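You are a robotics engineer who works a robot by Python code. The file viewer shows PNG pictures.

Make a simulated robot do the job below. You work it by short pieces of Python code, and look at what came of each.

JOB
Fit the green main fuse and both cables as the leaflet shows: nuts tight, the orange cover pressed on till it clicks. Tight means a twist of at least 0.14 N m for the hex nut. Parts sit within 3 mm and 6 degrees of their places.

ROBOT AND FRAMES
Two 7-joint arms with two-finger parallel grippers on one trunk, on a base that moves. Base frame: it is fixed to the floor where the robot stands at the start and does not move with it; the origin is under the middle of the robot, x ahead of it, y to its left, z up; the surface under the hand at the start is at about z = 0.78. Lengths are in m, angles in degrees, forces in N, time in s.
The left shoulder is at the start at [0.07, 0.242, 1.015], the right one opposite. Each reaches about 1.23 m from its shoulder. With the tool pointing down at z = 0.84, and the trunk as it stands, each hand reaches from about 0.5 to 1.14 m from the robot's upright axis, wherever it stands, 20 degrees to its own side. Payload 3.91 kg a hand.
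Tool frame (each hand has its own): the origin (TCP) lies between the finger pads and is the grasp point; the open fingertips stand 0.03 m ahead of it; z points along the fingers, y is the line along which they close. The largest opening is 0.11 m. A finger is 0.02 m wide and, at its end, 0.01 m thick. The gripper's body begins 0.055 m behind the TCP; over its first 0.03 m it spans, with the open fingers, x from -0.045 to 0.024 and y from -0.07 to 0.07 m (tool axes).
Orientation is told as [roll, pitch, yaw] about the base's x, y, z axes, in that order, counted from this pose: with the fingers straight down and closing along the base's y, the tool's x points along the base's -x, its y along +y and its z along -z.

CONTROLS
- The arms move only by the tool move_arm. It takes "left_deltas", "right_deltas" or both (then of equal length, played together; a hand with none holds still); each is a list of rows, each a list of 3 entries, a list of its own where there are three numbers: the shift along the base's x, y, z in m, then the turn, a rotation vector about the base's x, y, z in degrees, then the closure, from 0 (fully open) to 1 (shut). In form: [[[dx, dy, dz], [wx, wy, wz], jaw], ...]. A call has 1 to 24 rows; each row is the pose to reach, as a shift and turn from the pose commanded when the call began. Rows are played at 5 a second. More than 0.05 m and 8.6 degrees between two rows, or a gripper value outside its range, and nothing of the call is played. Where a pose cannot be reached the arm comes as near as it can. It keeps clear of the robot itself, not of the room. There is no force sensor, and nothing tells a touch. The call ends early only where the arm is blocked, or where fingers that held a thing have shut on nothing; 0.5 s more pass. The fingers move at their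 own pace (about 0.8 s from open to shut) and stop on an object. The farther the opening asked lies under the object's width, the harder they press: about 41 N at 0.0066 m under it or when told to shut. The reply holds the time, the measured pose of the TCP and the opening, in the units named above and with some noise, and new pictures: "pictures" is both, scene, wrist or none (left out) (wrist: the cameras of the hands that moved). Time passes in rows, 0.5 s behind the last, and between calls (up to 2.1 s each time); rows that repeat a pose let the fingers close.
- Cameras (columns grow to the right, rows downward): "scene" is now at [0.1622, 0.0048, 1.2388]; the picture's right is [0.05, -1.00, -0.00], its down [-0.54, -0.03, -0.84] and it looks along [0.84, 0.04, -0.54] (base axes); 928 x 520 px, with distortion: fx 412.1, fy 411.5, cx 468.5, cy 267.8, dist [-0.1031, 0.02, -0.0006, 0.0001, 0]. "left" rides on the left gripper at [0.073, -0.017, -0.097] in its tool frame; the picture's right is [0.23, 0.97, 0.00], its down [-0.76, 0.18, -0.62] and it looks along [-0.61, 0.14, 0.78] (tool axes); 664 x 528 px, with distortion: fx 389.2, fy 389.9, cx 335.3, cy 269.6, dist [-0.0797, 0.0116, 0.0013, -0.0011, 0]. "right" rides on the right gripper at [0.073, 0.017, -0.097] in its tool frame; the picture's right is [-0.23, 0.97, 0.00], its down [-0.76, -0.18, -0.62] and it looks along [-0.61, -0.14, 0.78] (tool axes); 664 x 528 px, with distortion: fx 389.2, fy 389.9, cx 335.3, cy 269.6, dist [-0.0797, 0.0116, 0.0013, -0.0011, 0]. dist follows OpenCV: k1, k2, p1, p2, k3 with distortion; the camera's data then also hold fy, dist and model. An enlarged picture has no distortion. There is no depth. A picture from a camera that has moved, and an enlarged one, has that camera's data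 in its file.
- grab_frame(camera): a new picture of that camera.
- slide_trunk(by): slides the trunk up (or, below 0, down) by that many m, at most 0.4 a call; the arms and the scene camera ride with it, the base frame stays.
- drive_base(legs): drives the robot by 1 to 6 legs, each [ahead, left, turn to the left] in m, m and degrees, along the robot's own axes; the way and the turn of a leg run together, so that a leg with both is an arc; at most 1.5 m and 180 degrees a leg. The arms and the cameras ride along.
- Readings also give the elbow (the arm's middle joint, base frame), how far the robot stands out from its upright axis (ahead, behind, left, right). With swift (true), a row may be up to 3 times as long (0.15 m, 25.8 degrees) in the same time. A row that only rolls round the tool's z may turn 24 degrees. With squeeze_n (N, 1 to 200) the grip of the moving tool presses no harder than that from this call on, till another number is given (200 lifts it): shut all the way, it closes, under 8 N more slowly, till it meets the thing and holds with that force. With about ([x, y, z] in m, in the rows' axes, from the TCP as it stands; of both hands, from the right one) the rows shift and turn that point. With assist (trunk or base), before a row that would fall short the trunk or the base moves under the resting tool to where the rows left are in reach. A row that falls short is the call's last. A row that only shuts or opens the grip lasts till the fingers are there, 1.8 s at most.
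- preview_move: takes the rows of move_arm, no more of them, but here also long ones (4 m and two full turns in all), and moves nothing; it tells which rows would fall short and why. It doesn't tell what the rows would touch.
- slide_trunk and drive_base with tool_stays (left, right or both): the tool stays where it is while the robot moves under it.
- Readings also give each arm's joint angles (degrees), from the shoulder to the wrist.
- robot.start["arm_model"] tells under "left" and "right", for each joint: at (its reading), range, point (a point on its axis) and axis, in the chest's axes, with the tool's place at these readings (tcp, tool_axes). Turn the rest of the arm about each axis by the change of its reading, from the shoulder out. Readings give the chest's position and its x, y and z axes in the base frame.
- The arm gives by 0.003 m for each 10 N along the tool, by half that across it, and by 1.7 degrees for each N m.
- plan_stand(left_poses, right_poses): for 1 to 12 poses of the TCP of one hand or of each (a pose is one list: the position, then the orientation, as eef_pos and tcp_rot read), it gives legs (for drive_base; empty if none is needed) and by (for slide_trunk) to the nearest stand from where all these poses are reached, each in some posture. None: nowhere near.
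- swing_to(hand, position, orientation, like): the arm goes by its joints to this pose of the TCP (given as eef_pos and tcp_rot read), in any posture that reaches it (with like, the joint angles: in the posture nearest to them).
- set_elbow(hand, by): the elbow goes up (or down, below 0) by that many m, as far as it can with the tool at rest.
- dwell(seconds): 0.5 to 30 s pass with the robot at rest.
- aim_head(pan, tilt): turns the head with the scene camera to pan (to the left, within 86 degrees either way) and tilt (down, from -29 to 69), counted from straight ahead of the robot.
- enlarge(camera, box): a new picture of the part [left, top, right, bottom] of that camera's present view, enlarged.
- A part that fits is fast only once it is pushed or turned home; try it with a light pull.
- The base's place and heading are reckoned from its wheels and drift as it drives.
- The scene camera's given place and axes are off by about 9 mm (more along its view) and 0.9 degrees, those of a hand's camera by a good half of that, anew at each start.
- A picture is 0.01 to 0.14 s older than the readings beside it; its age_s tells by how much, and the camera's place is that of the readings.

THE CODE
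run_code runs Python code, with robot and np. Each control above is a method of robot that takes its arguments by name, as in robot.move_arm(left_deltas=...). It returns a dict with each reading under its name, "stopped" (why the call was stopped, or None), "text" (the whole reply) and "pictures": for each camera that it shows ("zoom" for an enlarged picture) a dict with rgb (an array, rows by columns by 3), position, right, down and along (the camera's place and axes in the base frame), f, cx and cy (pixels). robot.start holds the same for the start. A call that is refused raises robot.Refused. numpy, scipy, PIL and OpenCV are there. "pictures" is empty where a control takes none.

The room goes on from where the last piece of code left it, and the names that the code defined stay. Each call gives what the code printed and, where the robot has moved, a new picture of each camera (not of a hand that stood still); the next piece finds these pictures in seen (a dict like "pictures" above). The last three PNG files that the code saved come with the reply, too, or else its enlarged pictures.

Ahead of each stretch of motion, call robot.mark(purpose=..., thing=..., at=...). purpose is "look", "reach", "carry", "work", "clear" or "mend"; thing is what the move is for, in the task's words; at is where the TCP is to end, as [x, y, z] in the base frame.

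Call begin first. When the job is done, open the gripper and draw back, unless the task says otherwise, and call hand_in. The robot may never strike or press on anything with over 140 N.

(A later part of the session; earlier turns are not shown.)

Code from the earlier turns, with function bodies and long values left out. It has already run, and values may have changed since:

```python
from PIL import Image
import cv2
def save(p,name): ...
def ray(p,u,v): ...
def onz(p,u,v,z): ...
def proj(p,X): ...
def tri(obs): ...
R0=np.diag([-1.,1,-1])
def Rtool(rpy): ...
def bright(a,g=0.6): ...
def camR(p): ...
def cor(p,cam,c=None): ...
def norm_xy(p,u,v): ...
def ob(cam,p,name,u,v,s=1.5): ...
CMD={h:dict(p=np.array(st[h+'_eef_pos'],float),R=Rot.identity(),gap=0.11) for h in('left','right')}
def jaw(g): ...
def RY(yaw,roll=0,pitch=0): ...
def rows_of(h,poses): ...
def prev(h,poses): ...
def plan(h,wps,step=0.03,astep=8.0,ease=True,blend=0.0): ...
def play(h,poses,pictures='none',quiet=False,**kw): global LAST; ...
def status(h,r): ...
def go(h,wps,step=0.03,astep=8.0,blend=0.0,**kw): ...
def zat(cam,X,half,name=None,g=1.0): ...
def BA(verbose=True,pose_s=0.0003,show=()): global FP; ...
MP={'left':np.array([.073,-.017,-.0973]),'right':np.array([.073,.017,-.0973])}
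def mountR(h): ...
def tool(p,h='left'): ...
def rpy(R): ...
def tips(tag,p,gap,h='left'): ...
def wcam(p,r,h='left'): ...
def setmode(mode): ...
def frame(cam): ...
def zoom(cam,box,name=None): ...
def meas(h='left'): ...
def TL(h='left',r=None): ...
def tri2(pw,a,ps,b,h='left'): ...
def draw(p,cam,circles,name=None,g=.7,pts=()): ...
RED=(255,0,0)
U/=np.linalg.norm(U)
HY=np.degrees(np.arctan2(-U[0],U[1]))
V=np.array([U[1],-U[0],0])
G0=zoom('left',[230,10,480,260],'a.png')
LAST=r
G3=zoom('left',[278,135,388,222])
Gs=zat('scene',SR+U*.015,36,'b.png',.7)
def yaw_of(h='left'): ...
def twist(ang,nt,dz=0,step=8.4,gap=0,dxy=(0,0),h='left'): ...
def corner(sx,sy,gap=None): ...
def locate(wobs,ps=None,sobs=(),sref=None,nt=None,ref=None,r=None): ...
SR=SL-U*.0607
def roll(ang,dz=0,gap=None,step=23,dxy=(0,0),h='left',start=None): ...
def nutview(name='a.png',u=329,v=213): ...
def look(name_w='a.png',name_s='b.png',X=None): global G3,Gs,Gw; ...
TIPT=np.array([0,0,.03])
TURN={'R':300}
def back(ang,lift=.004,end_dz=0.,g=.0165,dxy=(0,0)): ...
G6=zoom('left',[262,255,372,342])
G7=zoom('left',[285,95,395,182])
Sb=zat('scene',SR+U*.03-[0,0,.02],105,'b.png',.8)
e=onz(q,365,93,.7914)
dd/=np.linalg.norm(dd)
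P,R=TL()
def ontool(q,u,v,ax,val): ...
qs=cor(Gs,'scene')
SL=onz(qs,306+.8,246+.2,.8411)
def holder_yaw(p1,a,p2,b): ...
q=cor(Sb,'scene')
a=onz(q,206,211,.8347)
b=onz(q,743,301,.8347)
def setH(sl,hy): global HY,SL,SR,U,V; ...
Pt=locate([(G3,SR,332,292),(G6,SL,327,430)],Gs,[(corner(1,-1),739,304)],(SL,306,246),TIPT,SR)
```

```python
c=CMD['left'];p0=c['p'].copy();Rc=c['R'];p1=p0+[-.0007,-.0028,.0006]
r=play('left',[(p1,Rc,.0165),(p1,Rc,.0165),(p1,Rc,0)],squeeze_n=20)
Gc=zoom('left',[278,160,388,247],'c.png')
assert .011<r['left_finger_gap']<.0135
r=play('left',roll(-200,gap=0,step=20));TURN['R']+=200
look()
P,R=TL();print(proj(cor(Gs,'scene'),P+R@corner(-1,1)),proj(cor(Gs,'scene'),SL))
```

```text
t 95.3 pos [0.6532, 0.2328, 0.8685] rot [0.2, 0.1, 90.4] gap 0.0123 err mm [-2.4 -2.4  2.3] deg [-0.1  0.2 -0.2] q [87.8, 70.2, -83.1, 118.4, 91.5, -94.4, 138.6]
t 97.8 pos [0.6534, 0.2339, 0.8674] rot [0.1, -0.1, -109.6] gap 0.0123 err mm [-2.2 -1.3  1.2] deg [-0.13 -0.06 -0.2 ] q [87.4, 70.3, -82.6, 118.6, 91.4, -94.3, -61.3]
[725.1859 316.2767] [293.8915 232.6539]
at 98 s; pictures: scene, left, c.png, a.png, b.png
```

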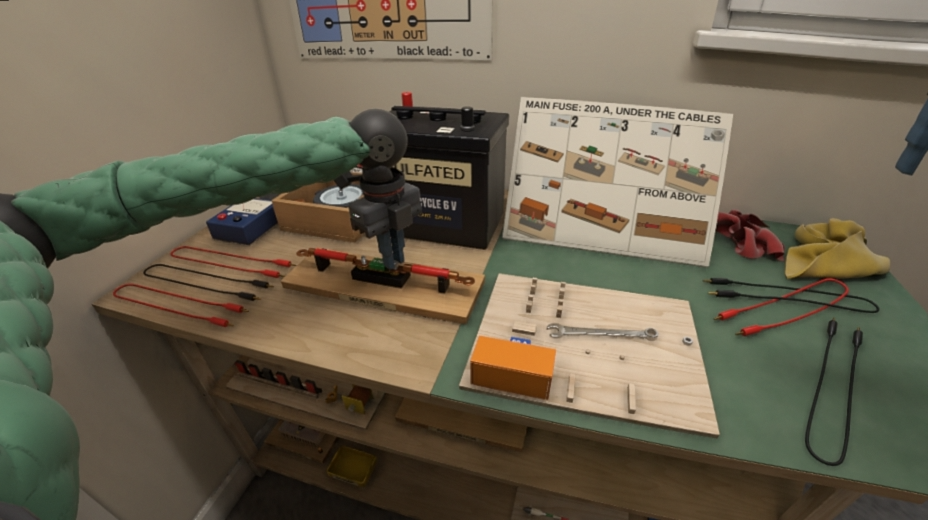

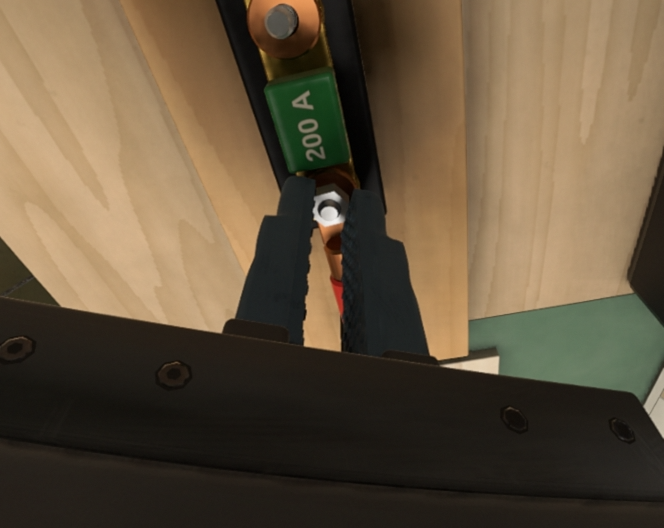

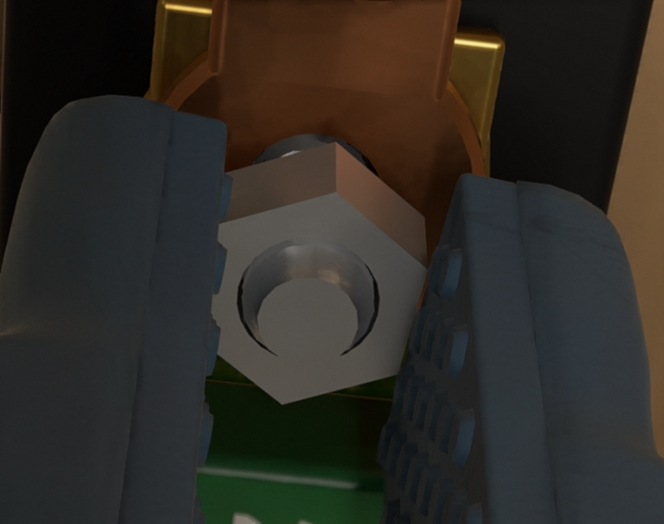

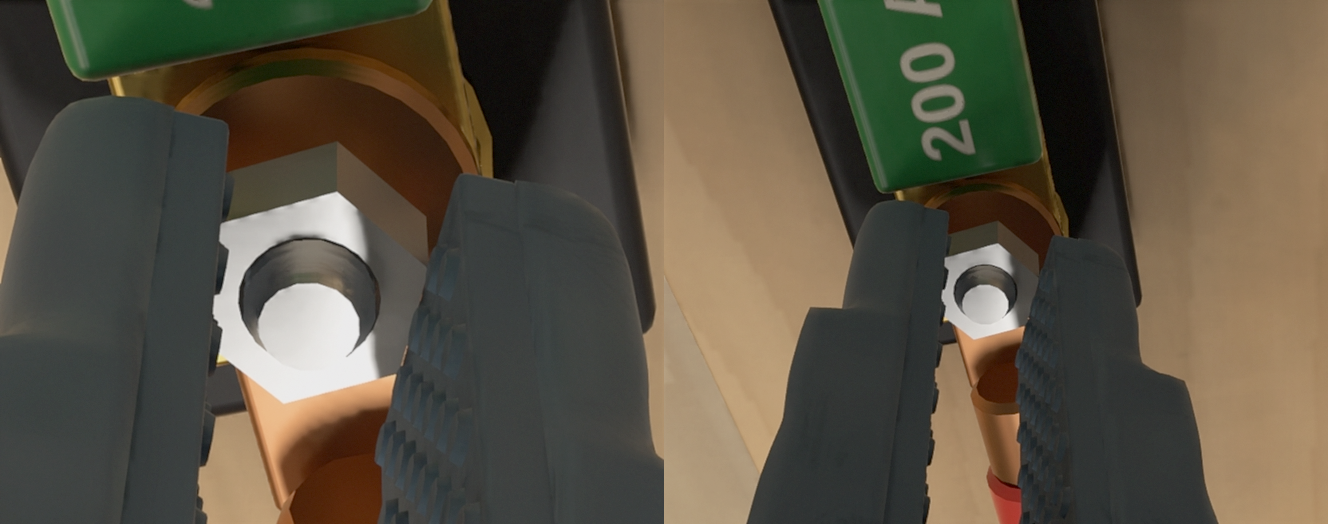

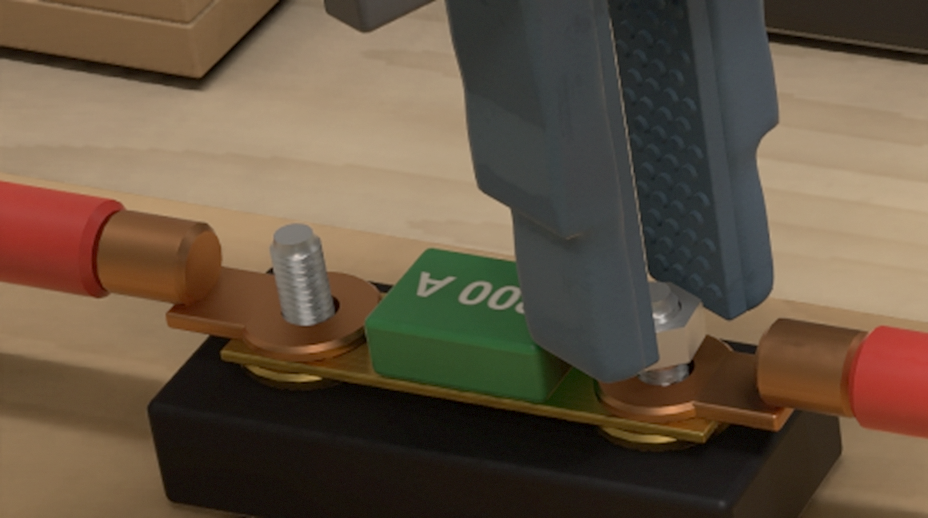

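```python
G6=zoom('left',[226,0,336,87]);Image.fromarray(bright(G6['rgb'],.7)).save('a.png')
Pt=locate([(G3,SR,309,327)],Gs,[(corner(-1,1),728,318)],(SL,293,232),TIPT,SR);print(Pt[2]-.03)
q=dict(G3);q['position']=G3['position']+Pt-TL()[0];q=cor(q,'left')
for nm,u,v,z in(('fuse c1',72,82,.8345),('fuse c2',433,8,.8345),('fuse edge',250,47,.8345)):
    X=onz(q,u,v,z)-SR;print(nm,round(X@U*1000,1),round(X@V*1000,1))
```

```text
true-reading mm [ 0.6 -0.5 -0.6] true-cmd [-1.6 -1.8  0.6] res [ 0.9  0.7  1.4 -0.9]
point-ref mm [-0.01  0.13 -4.26] in tool [ 0.13 -0.06  4.26]
0.8368352315693941
fuse c1 15.5 -10.7
fuse c2 15.2 10.8
fuse edge 15.3 -0.0
at 98 s; pictures: a.png
```

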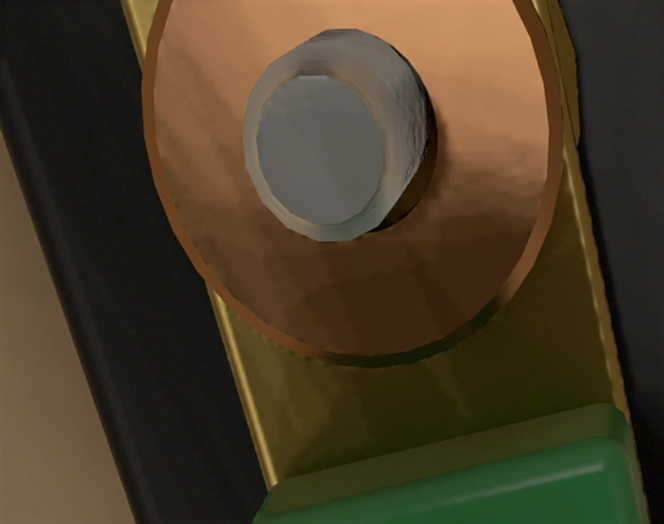

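```python
r=play('left',roll(-10.6,gap=0),quiet=True) if False else None
c=CMD['left'];s0=roll(-10.6,gap=0)[-1];sv=dict(c);c.update(R=s0[1]);bk=back(240,lift=.004,end_dz=-.0006,g=.016);c.update(sv)
r=play('left',[s0]+bk+[bk[-1],(bk[-1][0],bk[-1][1],0)],squeeze_n=20)
Gc=zoom('left',[278,160,388,247],'c.png')
assert .011<r['left_finger_gap']<.0135 and not r['stopped']
r=play('left',roll(-240,gap=0,step=20));TURN['R']+=250.6
look()
P,R=TL();print(proj(cor(Gs,'scene'),P+R@corner(-1,1)),proj(cor(Gs,'scene'),SL))
```

```text
t 102.3 pos [0.6548, 0.2334, 0.8673] rot [0.0, -0.3, 119.8] gap 0.0124 err mm [-0.8 -1.8  1.7] deg [ 0.26  0.15 -0.2 ] q [89.0, 70.2, -84.5, 118.4, 91.5, -94.2, 168.1]
STOPPED clock: 104.3
left_eef_pos: [0.655, 0.2329, 0.869]
left_tcp_rot: [0.0, 0.0, -36.9]
left_finger_gap: 0.0074
left_joint angles: [88.4, 70.2, -83.7, 118.4, 91.5, -94.2, 11.3]
left_elbow: [0.2875, 0.5769, 1.0251]
right_eef_pos: [0.6808, -0.4568, 1.1296]
right_tcp_rot: [-0.1, 0.1, 0.1]
right_finger_gap: 0.1098
right_joint angles: [101.7, 54.3, -70.9, 108.0, -73.8, 114.4, -121.6]
right_elbow: [0.4046, -0.8228, 1.1065]
left joints allow a turn about the tool's z of: [180.0, -160.0]
trunk travel left (down, up): [-0.471, 0.469]
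robot x, y, heading: [-0.0004, -0.1596, -0.0]
stands out: [0.744, 0.27, 0.826, 0.753]
chest position: [0.0071, -0.1604, 1.0262]
chest axes: [[1.0, 0.0012, -0.0082], [-0.0012, 1.0, -0.0008], [0.0082, 0.0008, 1.0]]
head pan, tilt: [22.1, 35.9]
stopped in row 8 (left hand): the held thing left the tool; the commanded pose is now the measured one
[707.8552 269.0801] [296.1295 235.5169]
at 104 s; pictures: scene, left, c.png, a.png, b.png
```

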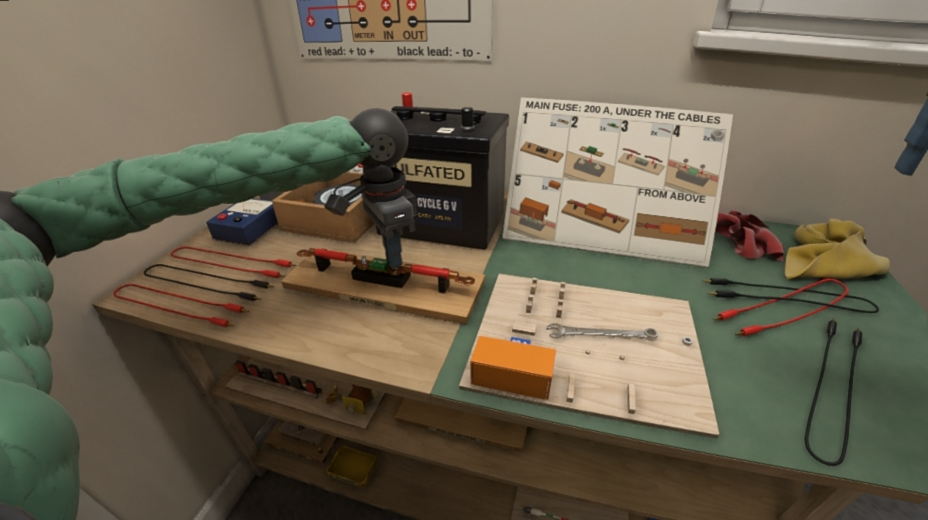

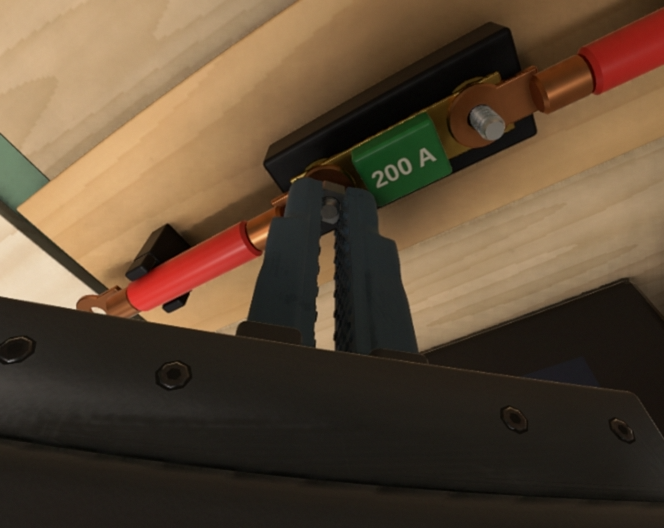

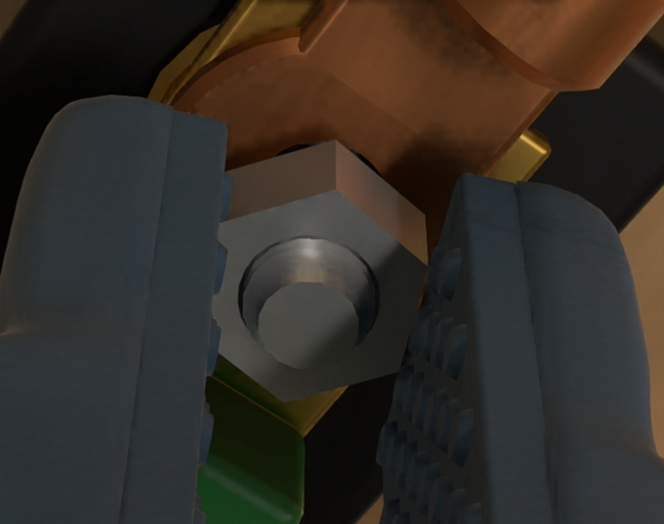

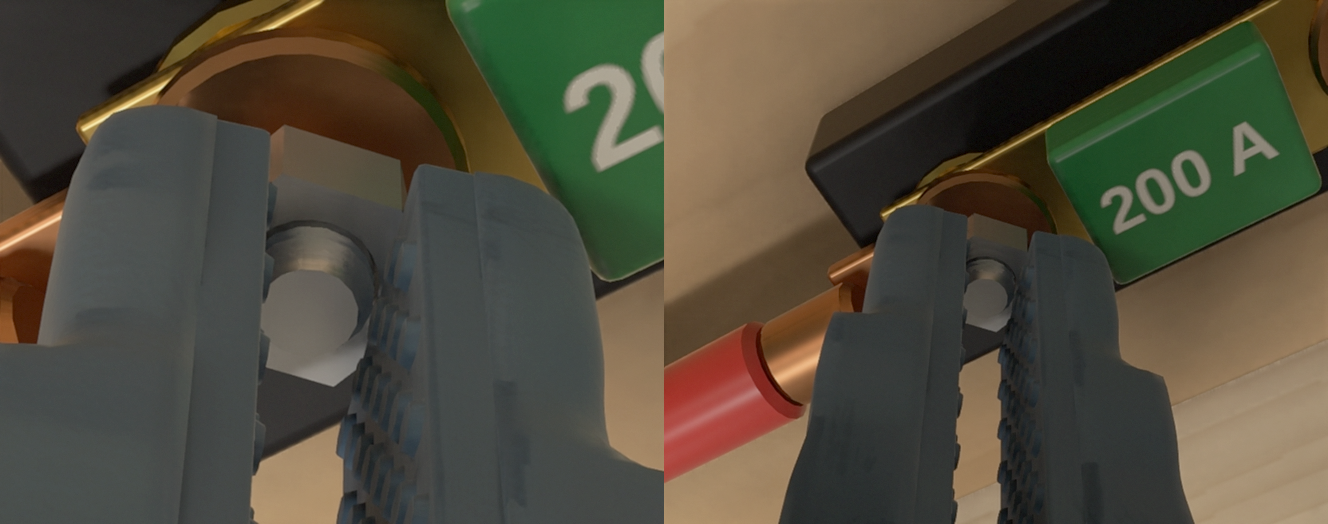

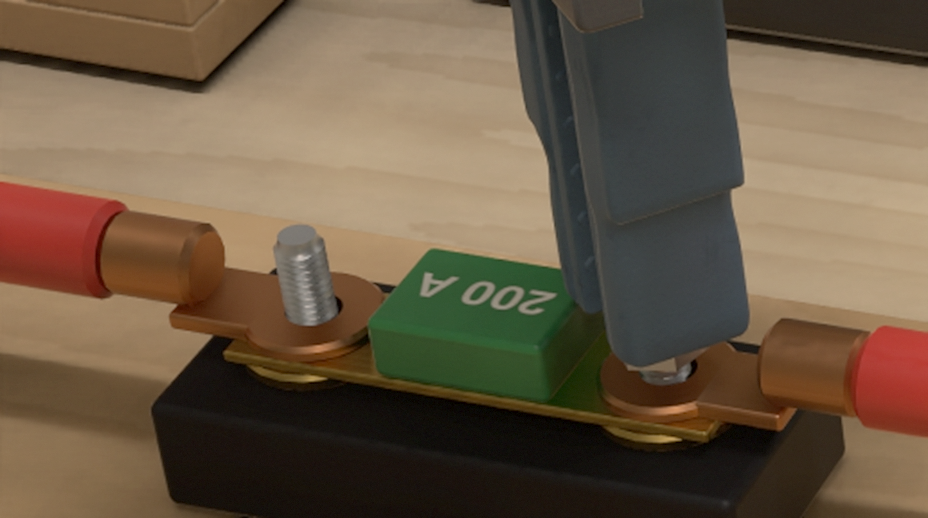

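```python
from scipy import ndimage as ndi
from scipy.optimize import minimize
def toolcam(p):
    q=dict(p);q['position']=MP['left'].copy();q['right'],q['down'],q['along']=mountR('left').T;return cor(q,'left')
def pr(q,X):
    c=(np.asarray(X)-q['position'])@np.array([q['right'],q['down'],q['along']]).T
    return c[:,:2]/c[:,2:]*q['f']+[q['cx'],q['cy']]
def nutmodel(x,y,z,phi,d):
    P=[];T=[]
    a=np.linspace(0,2*np.pi,36,endpoint=False);C=np.c_[np.cos(a),np.sin(a),0*a];Tn=np.c_[-np.sin(a),np.cos(a),0*a]
    P.append([x,y,z]+.00298*C);T.append(Tn)
    m=np.cos(a+.2)>(-.3 if d>.002 else -2)
    P.append([x,y,z+d]+.00423*C[m]);T.append(Tn[m])
    k=np.radians(phi+60*np.arange(7));K=.0075*np.c_[np.cos(k),np.sin(k),0*k];s=np.linspace(.1,.9,8)[:,None]
    for i in range(6):
        e=K[i]*(1-s)+K[i+1]*s;t=np.tile((K[i+1]-K[i])/.0075,(8,1))
        P.append([x,y,z+d]+e);T.append(t)
        if np.cos((k[i]+k[i+1])/2+.2)>.45: P.append([x,y,z+d+.0065]+e);T.append(t)
    return np.vstack(P),np.vstack(T)
def fitnut(p,z,d0,x0=0.,y0=0.,name=None,rng=.003):
    q=toolcam(p);im=np.log(p['rgb'].astype(np.float32)+12)
    def grads(s):
        return [ndi.gaussian_filter(im,(s,s,0),order=o)*s for o in((0,1,0),(1,0,0))]
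    def score(v,Gr):
        P,T=nutmodel(v[0]/1e3,v[1]/1e3,z,v[2]*8,v[3]/1e3);u=pr(q,P);t=pr(q,P+T*1e-4)-u;t/=np.linalg.norm(t,axis=1)[:,None]
        mx=u[:,0].astype(np.float32)[None];my=u[:,1].astype(np.float32)[None]
        gx=cv2.remap(Gr[0],mx,my,cv2.INTER_LINEAR)[0];gy=cv2.remap(Gr[1],mx,my,cv2.INTER_LINEAR)[0]
        gn=np.linalg.norm(gx*t[:,1:]-gy*t[:,:1],axis=1);gt=np.linalg.norm(gx*t[:,:1]+gy*t[:,1:],axis=1)
        return -np.mean(np.tanh(gn/.08)-np.tanh(gt/.08))
    G1=grads(3.);G2=grads(1.3)
    cand=sorted(((score(v,G1),v) for v in[(x*1e3,y*1e3,ph/8,d0*1e3) for x in x0+np.arange(-rng,rng+1e-6,.0005) for y in y0+np.arange(-rng,rng+1e-6,.0005) for ph in range(-30,30,8)]))[:5]
    best=None
    for _,v in cand:
        v=np.array(v)
        for Gr,s in((G1,.3),(G2,.1)):
            o=minimize(score,v,args=(Gr,),method='Nelder-Mead',options=dict(initial_simplex=np.vstack([v,v+np.eye(4)*s]),xatol=.01,fatol=1e-4));v=o.x
        if best is None or o.fun<best.fun: best=o
    v=best.x;out=dict(x=v[0],y=v[1],phi=(v[2]*8+30)%60-30,d=v[3],score=-best.fun)
    vis=bright(p['rgb'],.7).copy()
    for u in pr(q,nutmodel(v[0]/1e3,v[1]/1e3,z,v[2]*8,v[3]/1e3)[0]):cv2.circle(vis,tuple(int(round(a)) for a in u),1,RED,-1)
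    out['vis']=vis
    if name: Image.fromarray(vis).save(name)
    print('nut',{k:round(float(a),2) for k,a in out.items() if k!='vis'});return out
f1=fitnut(G3,.0268,.0036);f2=fitnut(Gc,.026,.0032)
Image.fromarray(np.hstack([f1['vis'],f2['vis']])).save('a.png')
G6=zoom('left',[435,80,545,167],'b.png')
```

```text
nut {'x': 0.22, 'y': -0.17, 'phi': -24.51, 'd': 3.76, 'score': 0.37}
nut {'x': -0.15, 'y': -0.09, 'phi': -0.59, 'd': 3.14, 'score': 0.58}
at 104 s; pictures: a.png, b.png
```

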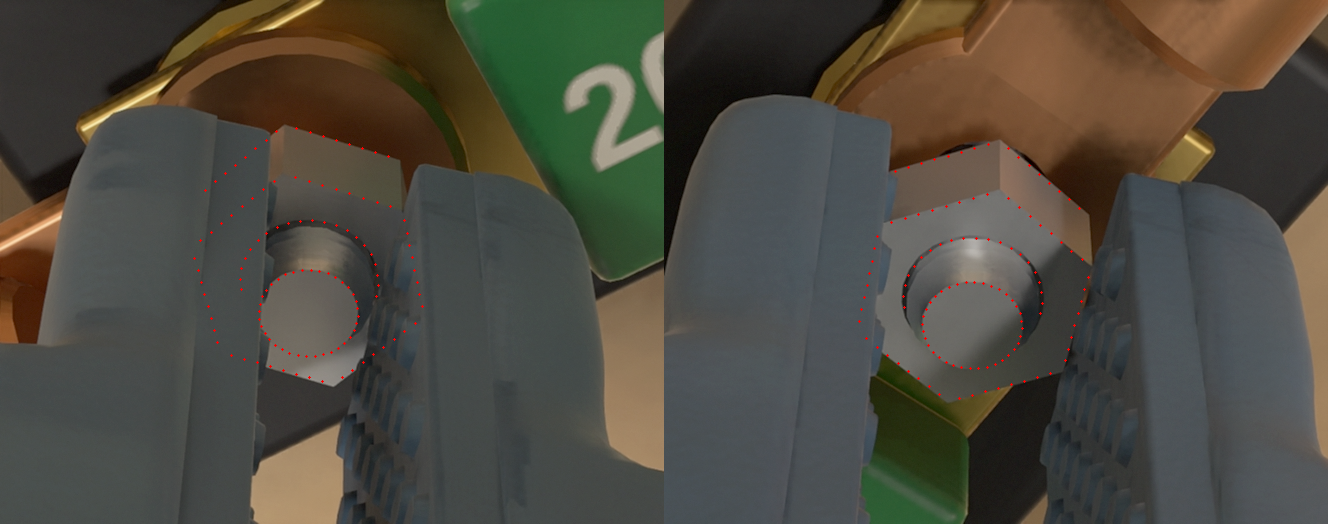

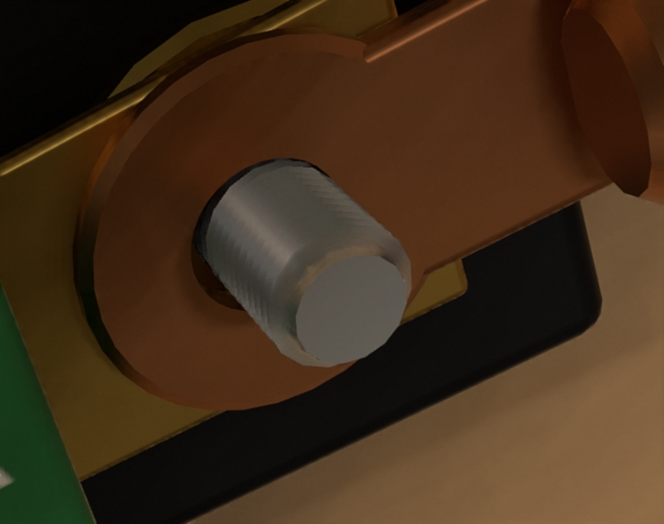

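```python
def fitcirc(p,X0,rad=.00298,rng=.003):
    q=toolcam(p);im=np.log(p['rgb'].astype(np.float32)+12)
    a=np.linspace(0,2*np.pi,48,endpoint=False);C=np.c_[np.cos(a),np.sin(a),0*a];Tn=np.c_[-np.sin(a),np.cos(a),0*a]
    G=lambda s:[ndi.gaussian_filter(im,(s,s,0),order=o)*s for o in((0,1,0),(1,0,0))]
    def samp(I,u): return cv2.remap(I,u[:,0].astype(np.float32)[None],u[:,1].astype(np.float32)[None],cv2.INTER_LINEAR)[0]
    def score(v,Gr):
        c=np.array([v[0]/1e3,v[1]/1e3,X0[2]]);u=pr(q,c+rad*C);t=pr(q,c+rad*C+Tn*1e-4)-u;t/=np.linalg.norm(t,axis=1)[:,None]
        gx=samp(Gr[0],u);gy=samp(Gr[1],u)
        gn=np.linalg.norm(gx*t[:,1:]-gy*t[:,:1],axis=1);gt=np.linalg.norm(gx*t[:,:1]+gy*t[:,1:],axis=1)
        ui=pr(q,np.vstack([c+rad*.75*C,c+rad*.4*C[::2]]));gi=np.hypot(np.linalg.norm(samp(Gr[0],ui),axis=1),np.linalg.norm(samp(Gr[1],ui),axis=1))
        return -np.mean(np.tanh(gn/.06)-np.tanh(gt/.06))+np.mean(np.tanh(gi/.06))
    G1=G(2.5);G2=G(1.3)
    cand=sorted((score(v,G1),v) for v in[(x*1e3,y*1e3) for x in X0[0]+np.arange(-rng,rng+1e-6,.0002) for y in X0[1]+np.arange(-rng,rng+1e-6,.0002)])[:6]
    o=min((minimize(score,np.array(v),args=(G2,),method='Nelder-Mead',options=dict(initial_simplex=np.vstack([v,np.array(v)+np.eye(2)*.1]),xatol=.005)) for _,v in cand),key=lambda o:o.fun)
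    c=np.array([o.x[0]/1e3,o.x[1]/1e3,X0[2]]);vis=bright(p['rgb'],.7).copy()
    for u in pr(q,c+rad*C):cv2.circle(vis,tuple(int(round(a)) for a in u),1,RED,-1)
    return c,-o.fun,vis
SPAN=.0607
def survey(side,d0,x0=0.,name='a.png',z=None):
    P,R=TL();me,ot=(SR,SL) if side=='R' else (SL,SR)
    z=P[2]-.0007-me[2] if z is None else z
    f=frame('left');qf=toolcam(f)
    def zz(X):
        u,v=proj(qf,X);u=int(np.clip(u,55,609));v=int(np.clip(v,44,484));return zoom('left',[u-55,v-44,u+55,v+43])
    n=fitnut(zz([x0,0,z+.005]),z,d0,x0)
    c1=np.array([n['x']/1e3,n['y']/1e3,z]);X0=c1+R.T@(ot-me)
    c2,sc,vis=fitcirc(zz(X0),X0,rng=.002)
    o=qf['position'];k=SPAN/np.linalg.norm(c2-c1);c1=o+(c1-o)*k;c2=o+(c2-o)*k
    dd=R@(c2-c1)*(1 if side=='R' else -1);hy=np.degrees(np.arctan2(-dd[0],dd[1]))
    print('stud in tool',(c1*1e3).round(2),'tip z %.4f'%(me[2]+c1[2]-.03),'holder yaw %.2f'%hy,'circ %.2f'%sc,'world',(P+R@c1))
    if name: Image.fromarray(np.hstack([n['vis'],vis])).save(name)
    n.update(c=c1,hy=hy,sc=sc);return n
c2,sc,vis=fitcirc(G6,np.array([.0002,-.0002,.0268])+TL()[1].T@(SL-SR),rng=.002);c1=np.array([.00022,-.00017,.0268]);o=toolcam(G3)['position'];k=SPAN/np.linalg.norm(c2-c1);c1=o+(c1-o)*k;print(c1,sc)
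c=CMD['left'];c['gap']=0
AX=c['p']+c['R'].as_matrix()@R0@c1;print('stud top in command coordinates',AX)
def npose(yaw,s,tipd,g):
    Rr=RY(yaw);return (AX-Rr.as_matrix()@R0@np.array([s,0,.03-tipd]),Rr,g)
Cy=HY-90;S=.0022;OPEN=.0175
robot.mark(purpose='mend',thing='hex nut',at=list(map(float,npose(-72,S,.008,0)[0])))
poses=[(c['p'],c['R'],OPEN)]+[npose(y,S*(i+1)/5,.003,OPEN) for i,y in enumerate(np.linspace(-44,-72.4,5))]+[npose(-72.4,S,.0085,OPEN)]
r=play('left',poses)
n=survey('R',.0037,S)
```

```text
[ 0.0004 -0.0002  0.0265] 0.509332609436515
stud top in command coordinates [0.6545 0.233  0.8425]
t 106.3 pos [0.6553, 0.2301, 0.8638] rot [-0.1, -0.1, -72.3] gap 0.0172 err mm [ 0.1 -0.8 -0.2] deg [-0.13  0.06  0.1 ] q [87.4, 70.0, -83.1, 118.5, 91.1, -94.0, -24.0]
nut {'x': 3.0, 'y': 0.9, 'phi': -0.51, 'd': 3.69, 'score': 0.68}
stud in tool [ 3.06  0.89 21.91] tip z 0.8330 holder yaw 6.70 circ 0.64 world [0.6552 0.2332 0.8419]
at 106 s; pictures: scene, left, a.png
```

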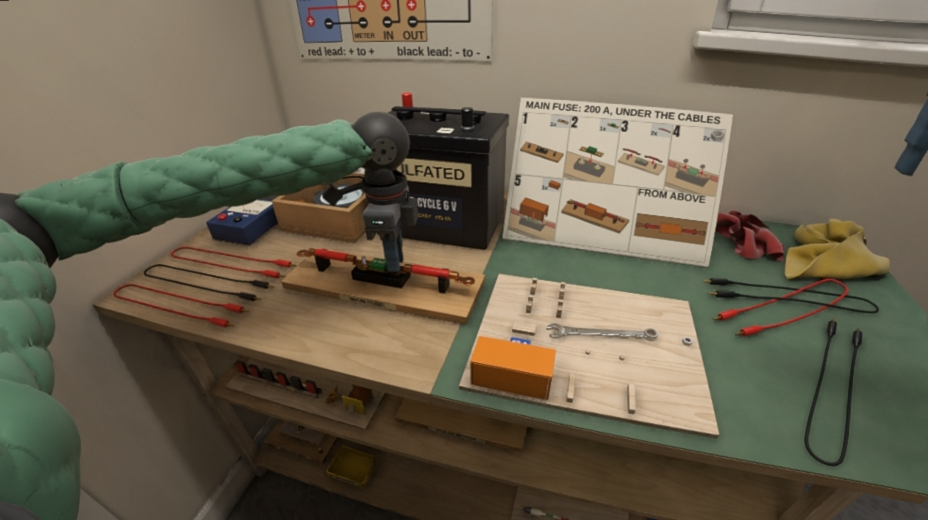

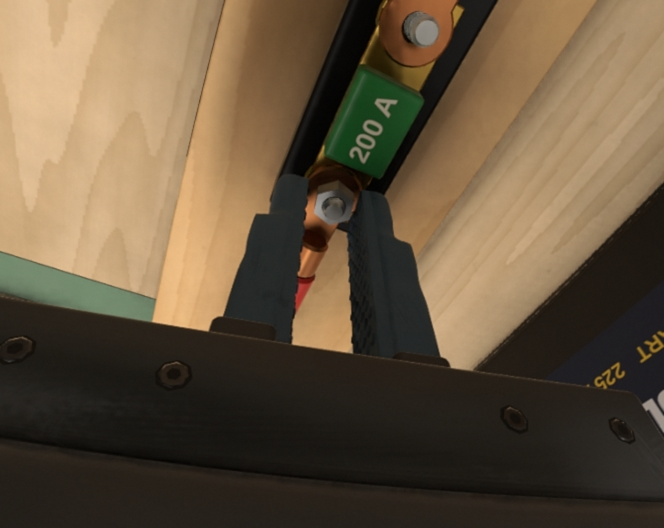

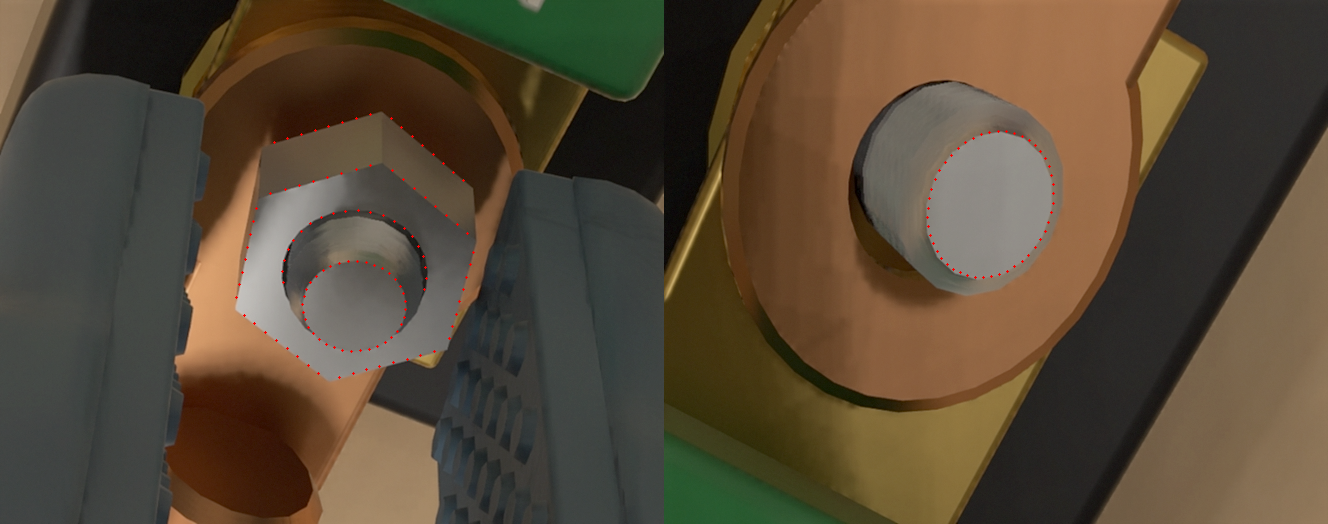

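```python
def upd(n,k=1.):
    global AX,Cy
    c=CMD['left'];new=c['p']+c['R'].as_matrix()@R0@n['c'];AX=AX+k*(new-AX);Cy=n['hy']+CS
CS=-90;upd(n);A=25
def arc(y0,y1,tipd,g,step=17):
    k=int(np.ceil(abs(y1-y0)/step));return [npose(y,S,tipd,g) for y in np.linspace(y0,y1,k+1)[1:]]
def strokes(k,tipd,y0=None,step=17):
    out=[]
    for i in range(k):
        a=Cy+A if (i or y0 is None) else y0
        out+=[npose(a,S,tipd,0)]+arc(a,Cy-A,tipd,0,step)+[npose(Cy-A,S,tipd,OPEN)]+arc(Cy-A,Cy+A,tipd,OPEN,step)
    return out
robot.mark(purpose='work',thing='hex nut',at=list(map(float,npose(Cy,S,.011,0)[0])))
try:
    r=play('left',strokes(2,.0088,-72.4),squeeze_n=20)
except robot.Refused as e:
    print('refused',e)
    r=play('left',strokes(2,.0088,-72.4),squeeze_n=20,swift=True)
n=survey('R',.004,S)
```

```text
t 111.9 pos [0.6572, 0.2327, 0.8623] rot [0.1, 0.1, -58.1] gap 0.0174 err mm [ 0.9  0.5 -1. ] deg [ 0.14 -0.03  0.2 ] q [87.1, 70.0, -82.8, 118.1, 90.8, -94.2, -10.1]
nut {'x': 1.63, 'y': -1.43, 'phi': -14.14, 'd': 4.12, 'score': 0.64}
stud in tool [ 1.66 -1.44 20.45] tip z 0.8316 holder yaw 6.69 circ 0.52 world [0.6551 0.2334 0.8419]
at 112 s; pictures: scene, left, a.png
```

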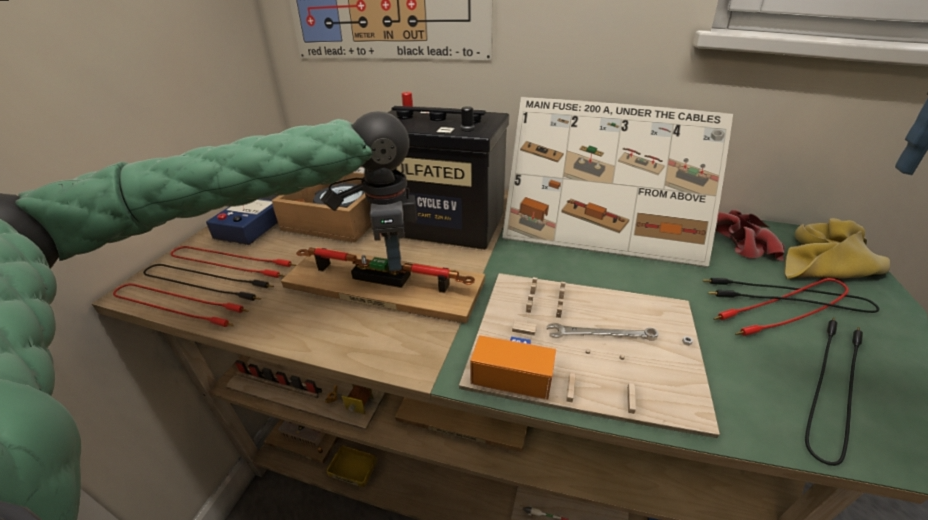

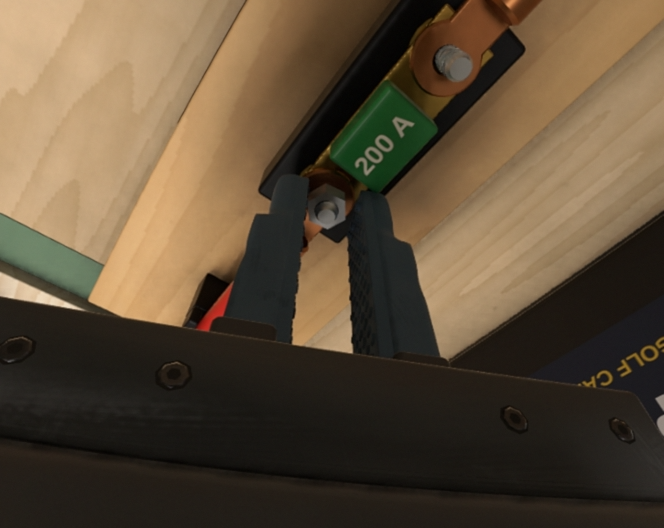

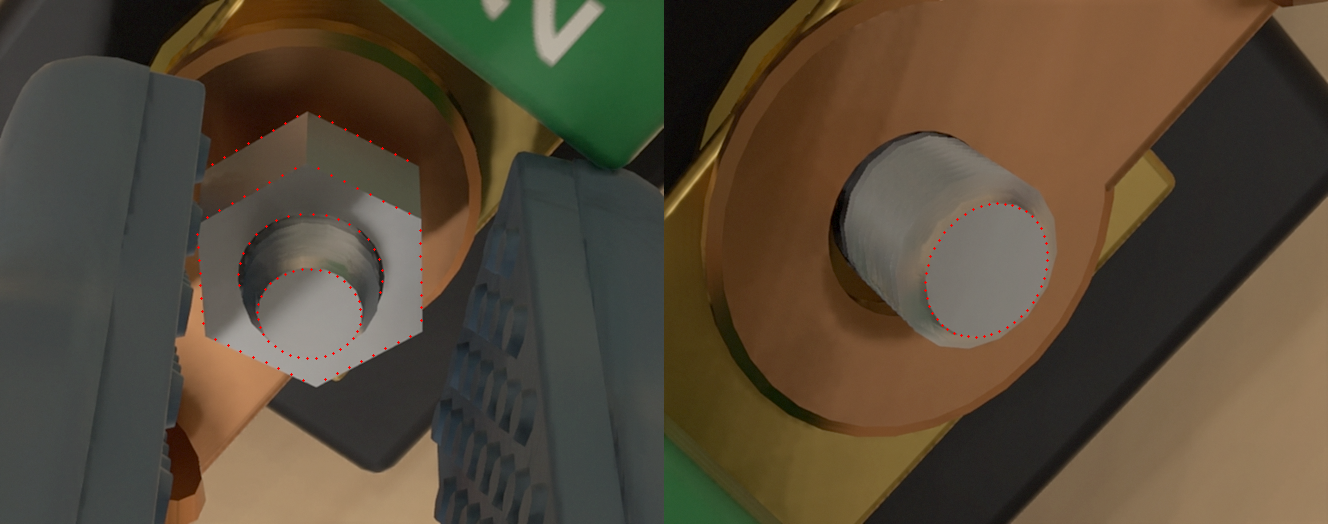

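```python
OPEN=.019
def rundown(side,calls,dmax=7.1):
    global n
    for i in range(calls):
        if n['d']>dmax: print('near the seat');break
        upd(n,.6)
        k=int(np.clip(np.ceil((dmax+.1-n['d'])/.19),1,3));tipd=min(n['d']/1e3+.0045,.0115);d0=n['d']
        r=play('left',strokes(k,tipd),squeeze_n=20,quiet=True)
        if r['stopped']: break
        n=survey(side,(d0+.19*k)/1e3,S)
        if n['score']<.4 or n['sc']<.3 or abs(n['c'][0]-S)>.002 or abs(n['c'][1])>.002 or n['d']-d0<.08*k: print('check');break
    print('t',LAST['clock'])
rundown('R',3)
```

```text
nut {'x': 1.96, 'y': 0.16, 'phi': -14.35, 'd': 4.44, 'score': 0.66}
stud in tool [ 1.56  0.24 21.27] tip z 0.8324 holder yaw 6.53 circ 0.56 world [0.6548 0.2337 0.8411]
nut {'x': 2.26, 'y': -0.56, 'phi': 9.56, 'd': 4.95, 'score': 0.67}
stud in tool [ 2.39 -0.59 20.68] tip z 0.8318 holder yaw 6.77 circ 0.53 world [0.6537 0.233  0.842 ]
nut {'x': 2.52, 'y': 0.26, 'phi': -25.41, 'd': 5.29, 'score': 0.65}
stud in tool [ 2.51  0.26 21.03] tip z 0.8321 holder yaw 6.51 circ 0.57 world [0.6542 0.2331 0.8418]
t 135.6
at 136 s; pictures: scene, a.png
```

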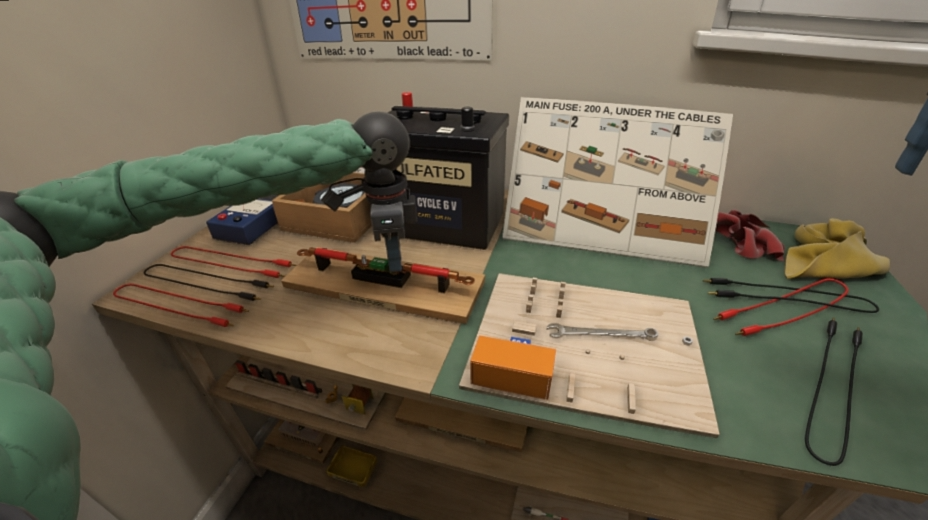

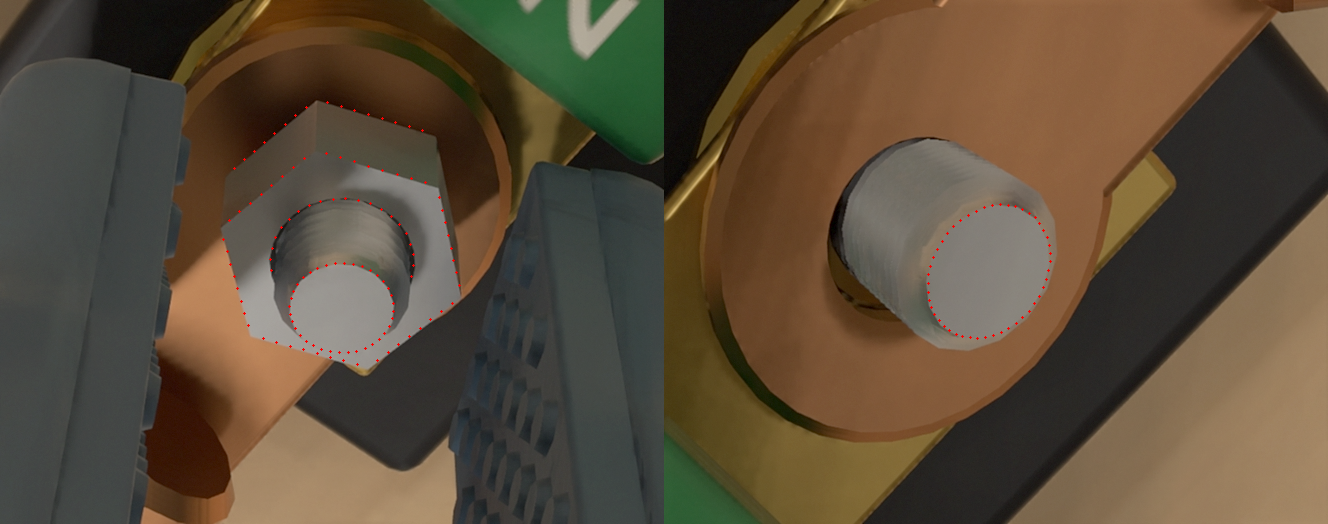

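```python
A=27.5;S=.0023
def strokes(k,tipd,y0=None,step=19):
    out=[]
    for i in range(k):
        a=Cy+A if (i or y0 is None) else y0
        out+=[npose(a,S,tipd,0)]+arc(a,Cy-A,tipd,0,step)+[npose(Cy-A,S,tipd,OPEN)]+arc(Cy-A,Cy+A,tipd,OPEN,step)
    c=CMD['left'];out[0]=(c['p'].copy(),c['R'],0)   # the first row only shuts, so it waits for the fingers
    return out
rundown('R',3)
Gs=zat('scene',SR+U*.03,40,'b.png',.7)
```

```text
nut {'x': 1.24, 'y': -0.26, 'phi': 17.75, 'd': 5.9, 'score': 0.67}
stud in tool [ 1.41 -0.3  19.82] tip z 0.8309 holder yaw 6.74 circ 0.56 world [0.6542 0.2329 0.8421]
nut {'x': 1.57, 'y': 0.64, 'phi': -7.35, 'd': 6.58, 'score': 0.68}
stud in tool [ 2.12  0.52 18.89] tip z 0.8300 holder yaw 6.56 circ 0.58 world [0.6541 0.2336 0.8427]
nut {'x': 2.47, 'y': -0.35, 'phi': -6.88, 'd': 7.26, 'score': 0.66}
stud in tool [ 2.97 -0.46 18.75] tip z 0.8298 holder yaw 6.22 circ 0.56 world [0.6557 0.2325 0.8426]
t 160.9
at 161 s; pictures: scene, a.png, b.png
```

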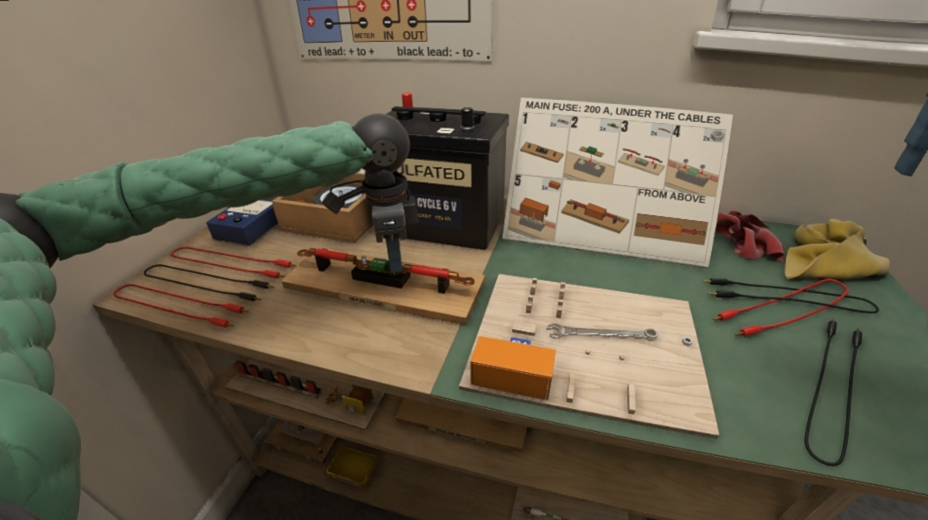

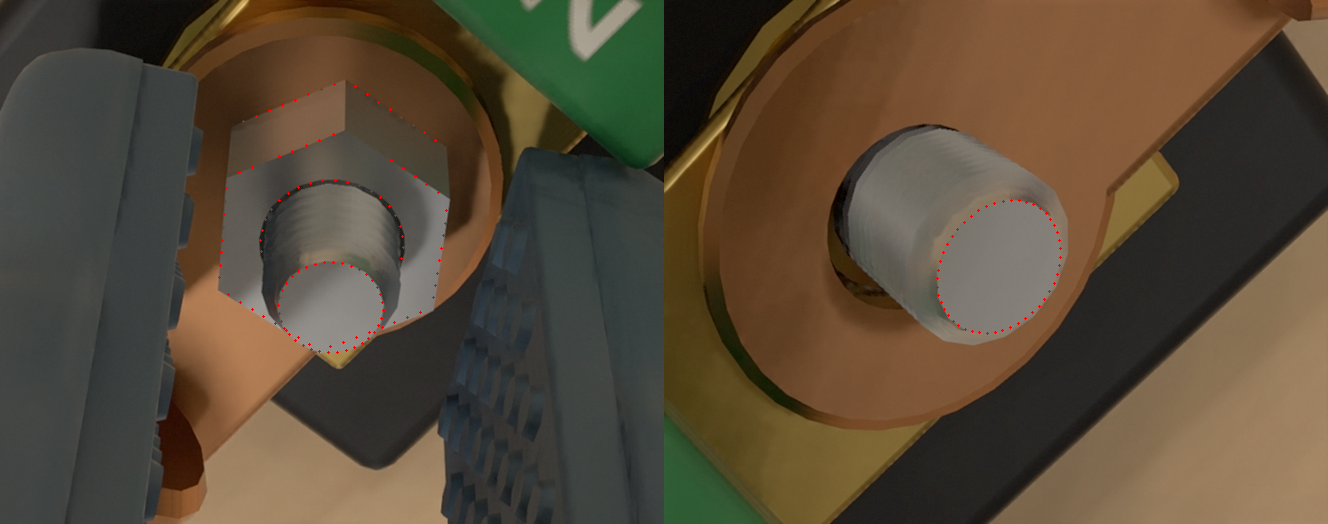

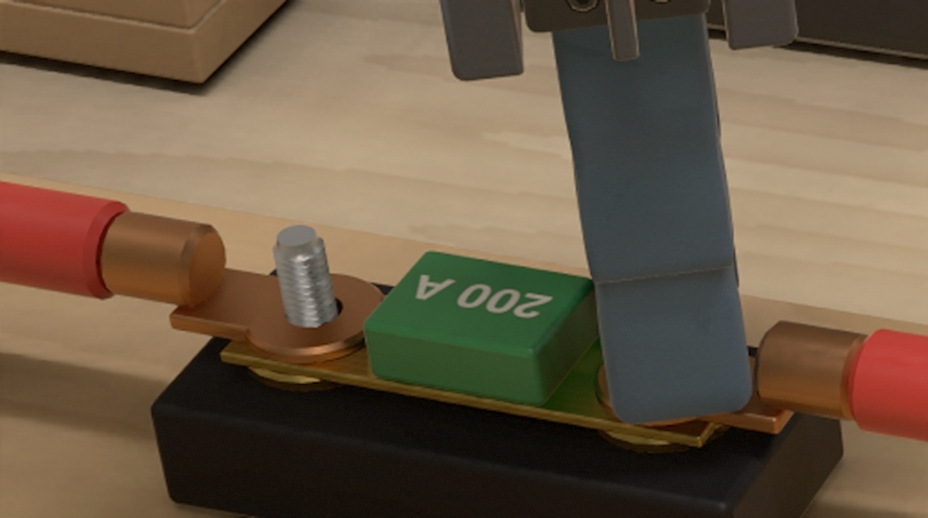

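```python
def tighten(side,parts,sq=35):
    global n
    upd(n,.6);hy0=n['hy'];tipd=.0118;c=CMD['left']
    ys=np.linspace(Cy+A,Cy-A,parts+1);d=n['d'];ph0=min(n['phi'],0)
    for i in range(parts):
        rows=([(c['p'].copy(),c['R'],0)] if i==0 else [])+arc(ys[i],ys[i+1],tipd,0,8)
        r=play('left',rows,squeeze_n=sq,quiet=True);print('yaw',r['left_tcp_rot'][2],'cmd %.1f'%ys[i+1],'gap',r['left_finger_gap'])
        m=survey(side,d/1e3+.0001,S)
        if r['stopped'] or abs(m['hy']-hy0)>1.2 or m['phi']<ph0-3: print('resistance');return m
        ph0=m['phi']
    r=play('left',[npose(Cy-A,S,tipd,OPEN)]+arc(Cy-A,Cy+A,tipd,OPEN,19),quiet=True)
    n=survey(side,d/1e3+.0002,S)
    return None
m=tighten('R',2)
if m is None: m=tighten('R',4)
```

```text
yaw -83.7 cmd -83.8 gap 0.0121
nut {'x': 2.9, 'y': -0.3, 'phi': -1.69, 'd': 7.04, 'score': 0.54}
stud in tool [ 2.87 -0.29 19.44] tip z 0.8305 holder yaw 5.74 circ 0.47 world [0.6545 0.2326 0.8418]
yaw -110.9 cmd -111.3 gap 0.0121
nut {'x': 2.58, 'y': -0.22, 'phi': 0.28, 'd': 7.54, 'score': 0.55}
stud in tool [ 2.8  -0.26 19.13] tip z 0.8302 holder yaw 5.72 circ 0.30 world [0.6552 0.2342 0.8422]
nut {'x': 2.22, 'y': 0.21, 'phi': -5.5, 'd': 7.3, 'score': 0.63}
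stud in tool [ 2.8   0.08 18.03] tip z 0.8291 holder yaw 6.35 circ 0.54 world [0.6549 0.2337 0.8428]
yaw -70.0 cmd -69.9 gap 0.0119
nut {'x': 2.82, 'y': -0.26, 'phi': -1.37, 'd': 7.3, 'score': 0.54}
stud in tool [ 2.7  -0.24 17.3 ] tip z 0.8284 holder yaw 5.74 circ 0.65 world [0.6557 0.2331 0.8416]
yaw -83.7 cmd -83.6 gap 0.0119
nut {'x': 1.78, 'y': -0.04, 'phi': -0.6, 'd': 7.61, 'score': 0.52}
stud in tool [ 2.63 -0.22 17.39] tip z 0.8285 holder yaw 4.99 circ 0.43 world [0.6548 0.2348 0.8432]
resistance
at 168 s; pictures: scene, left, a.png
```

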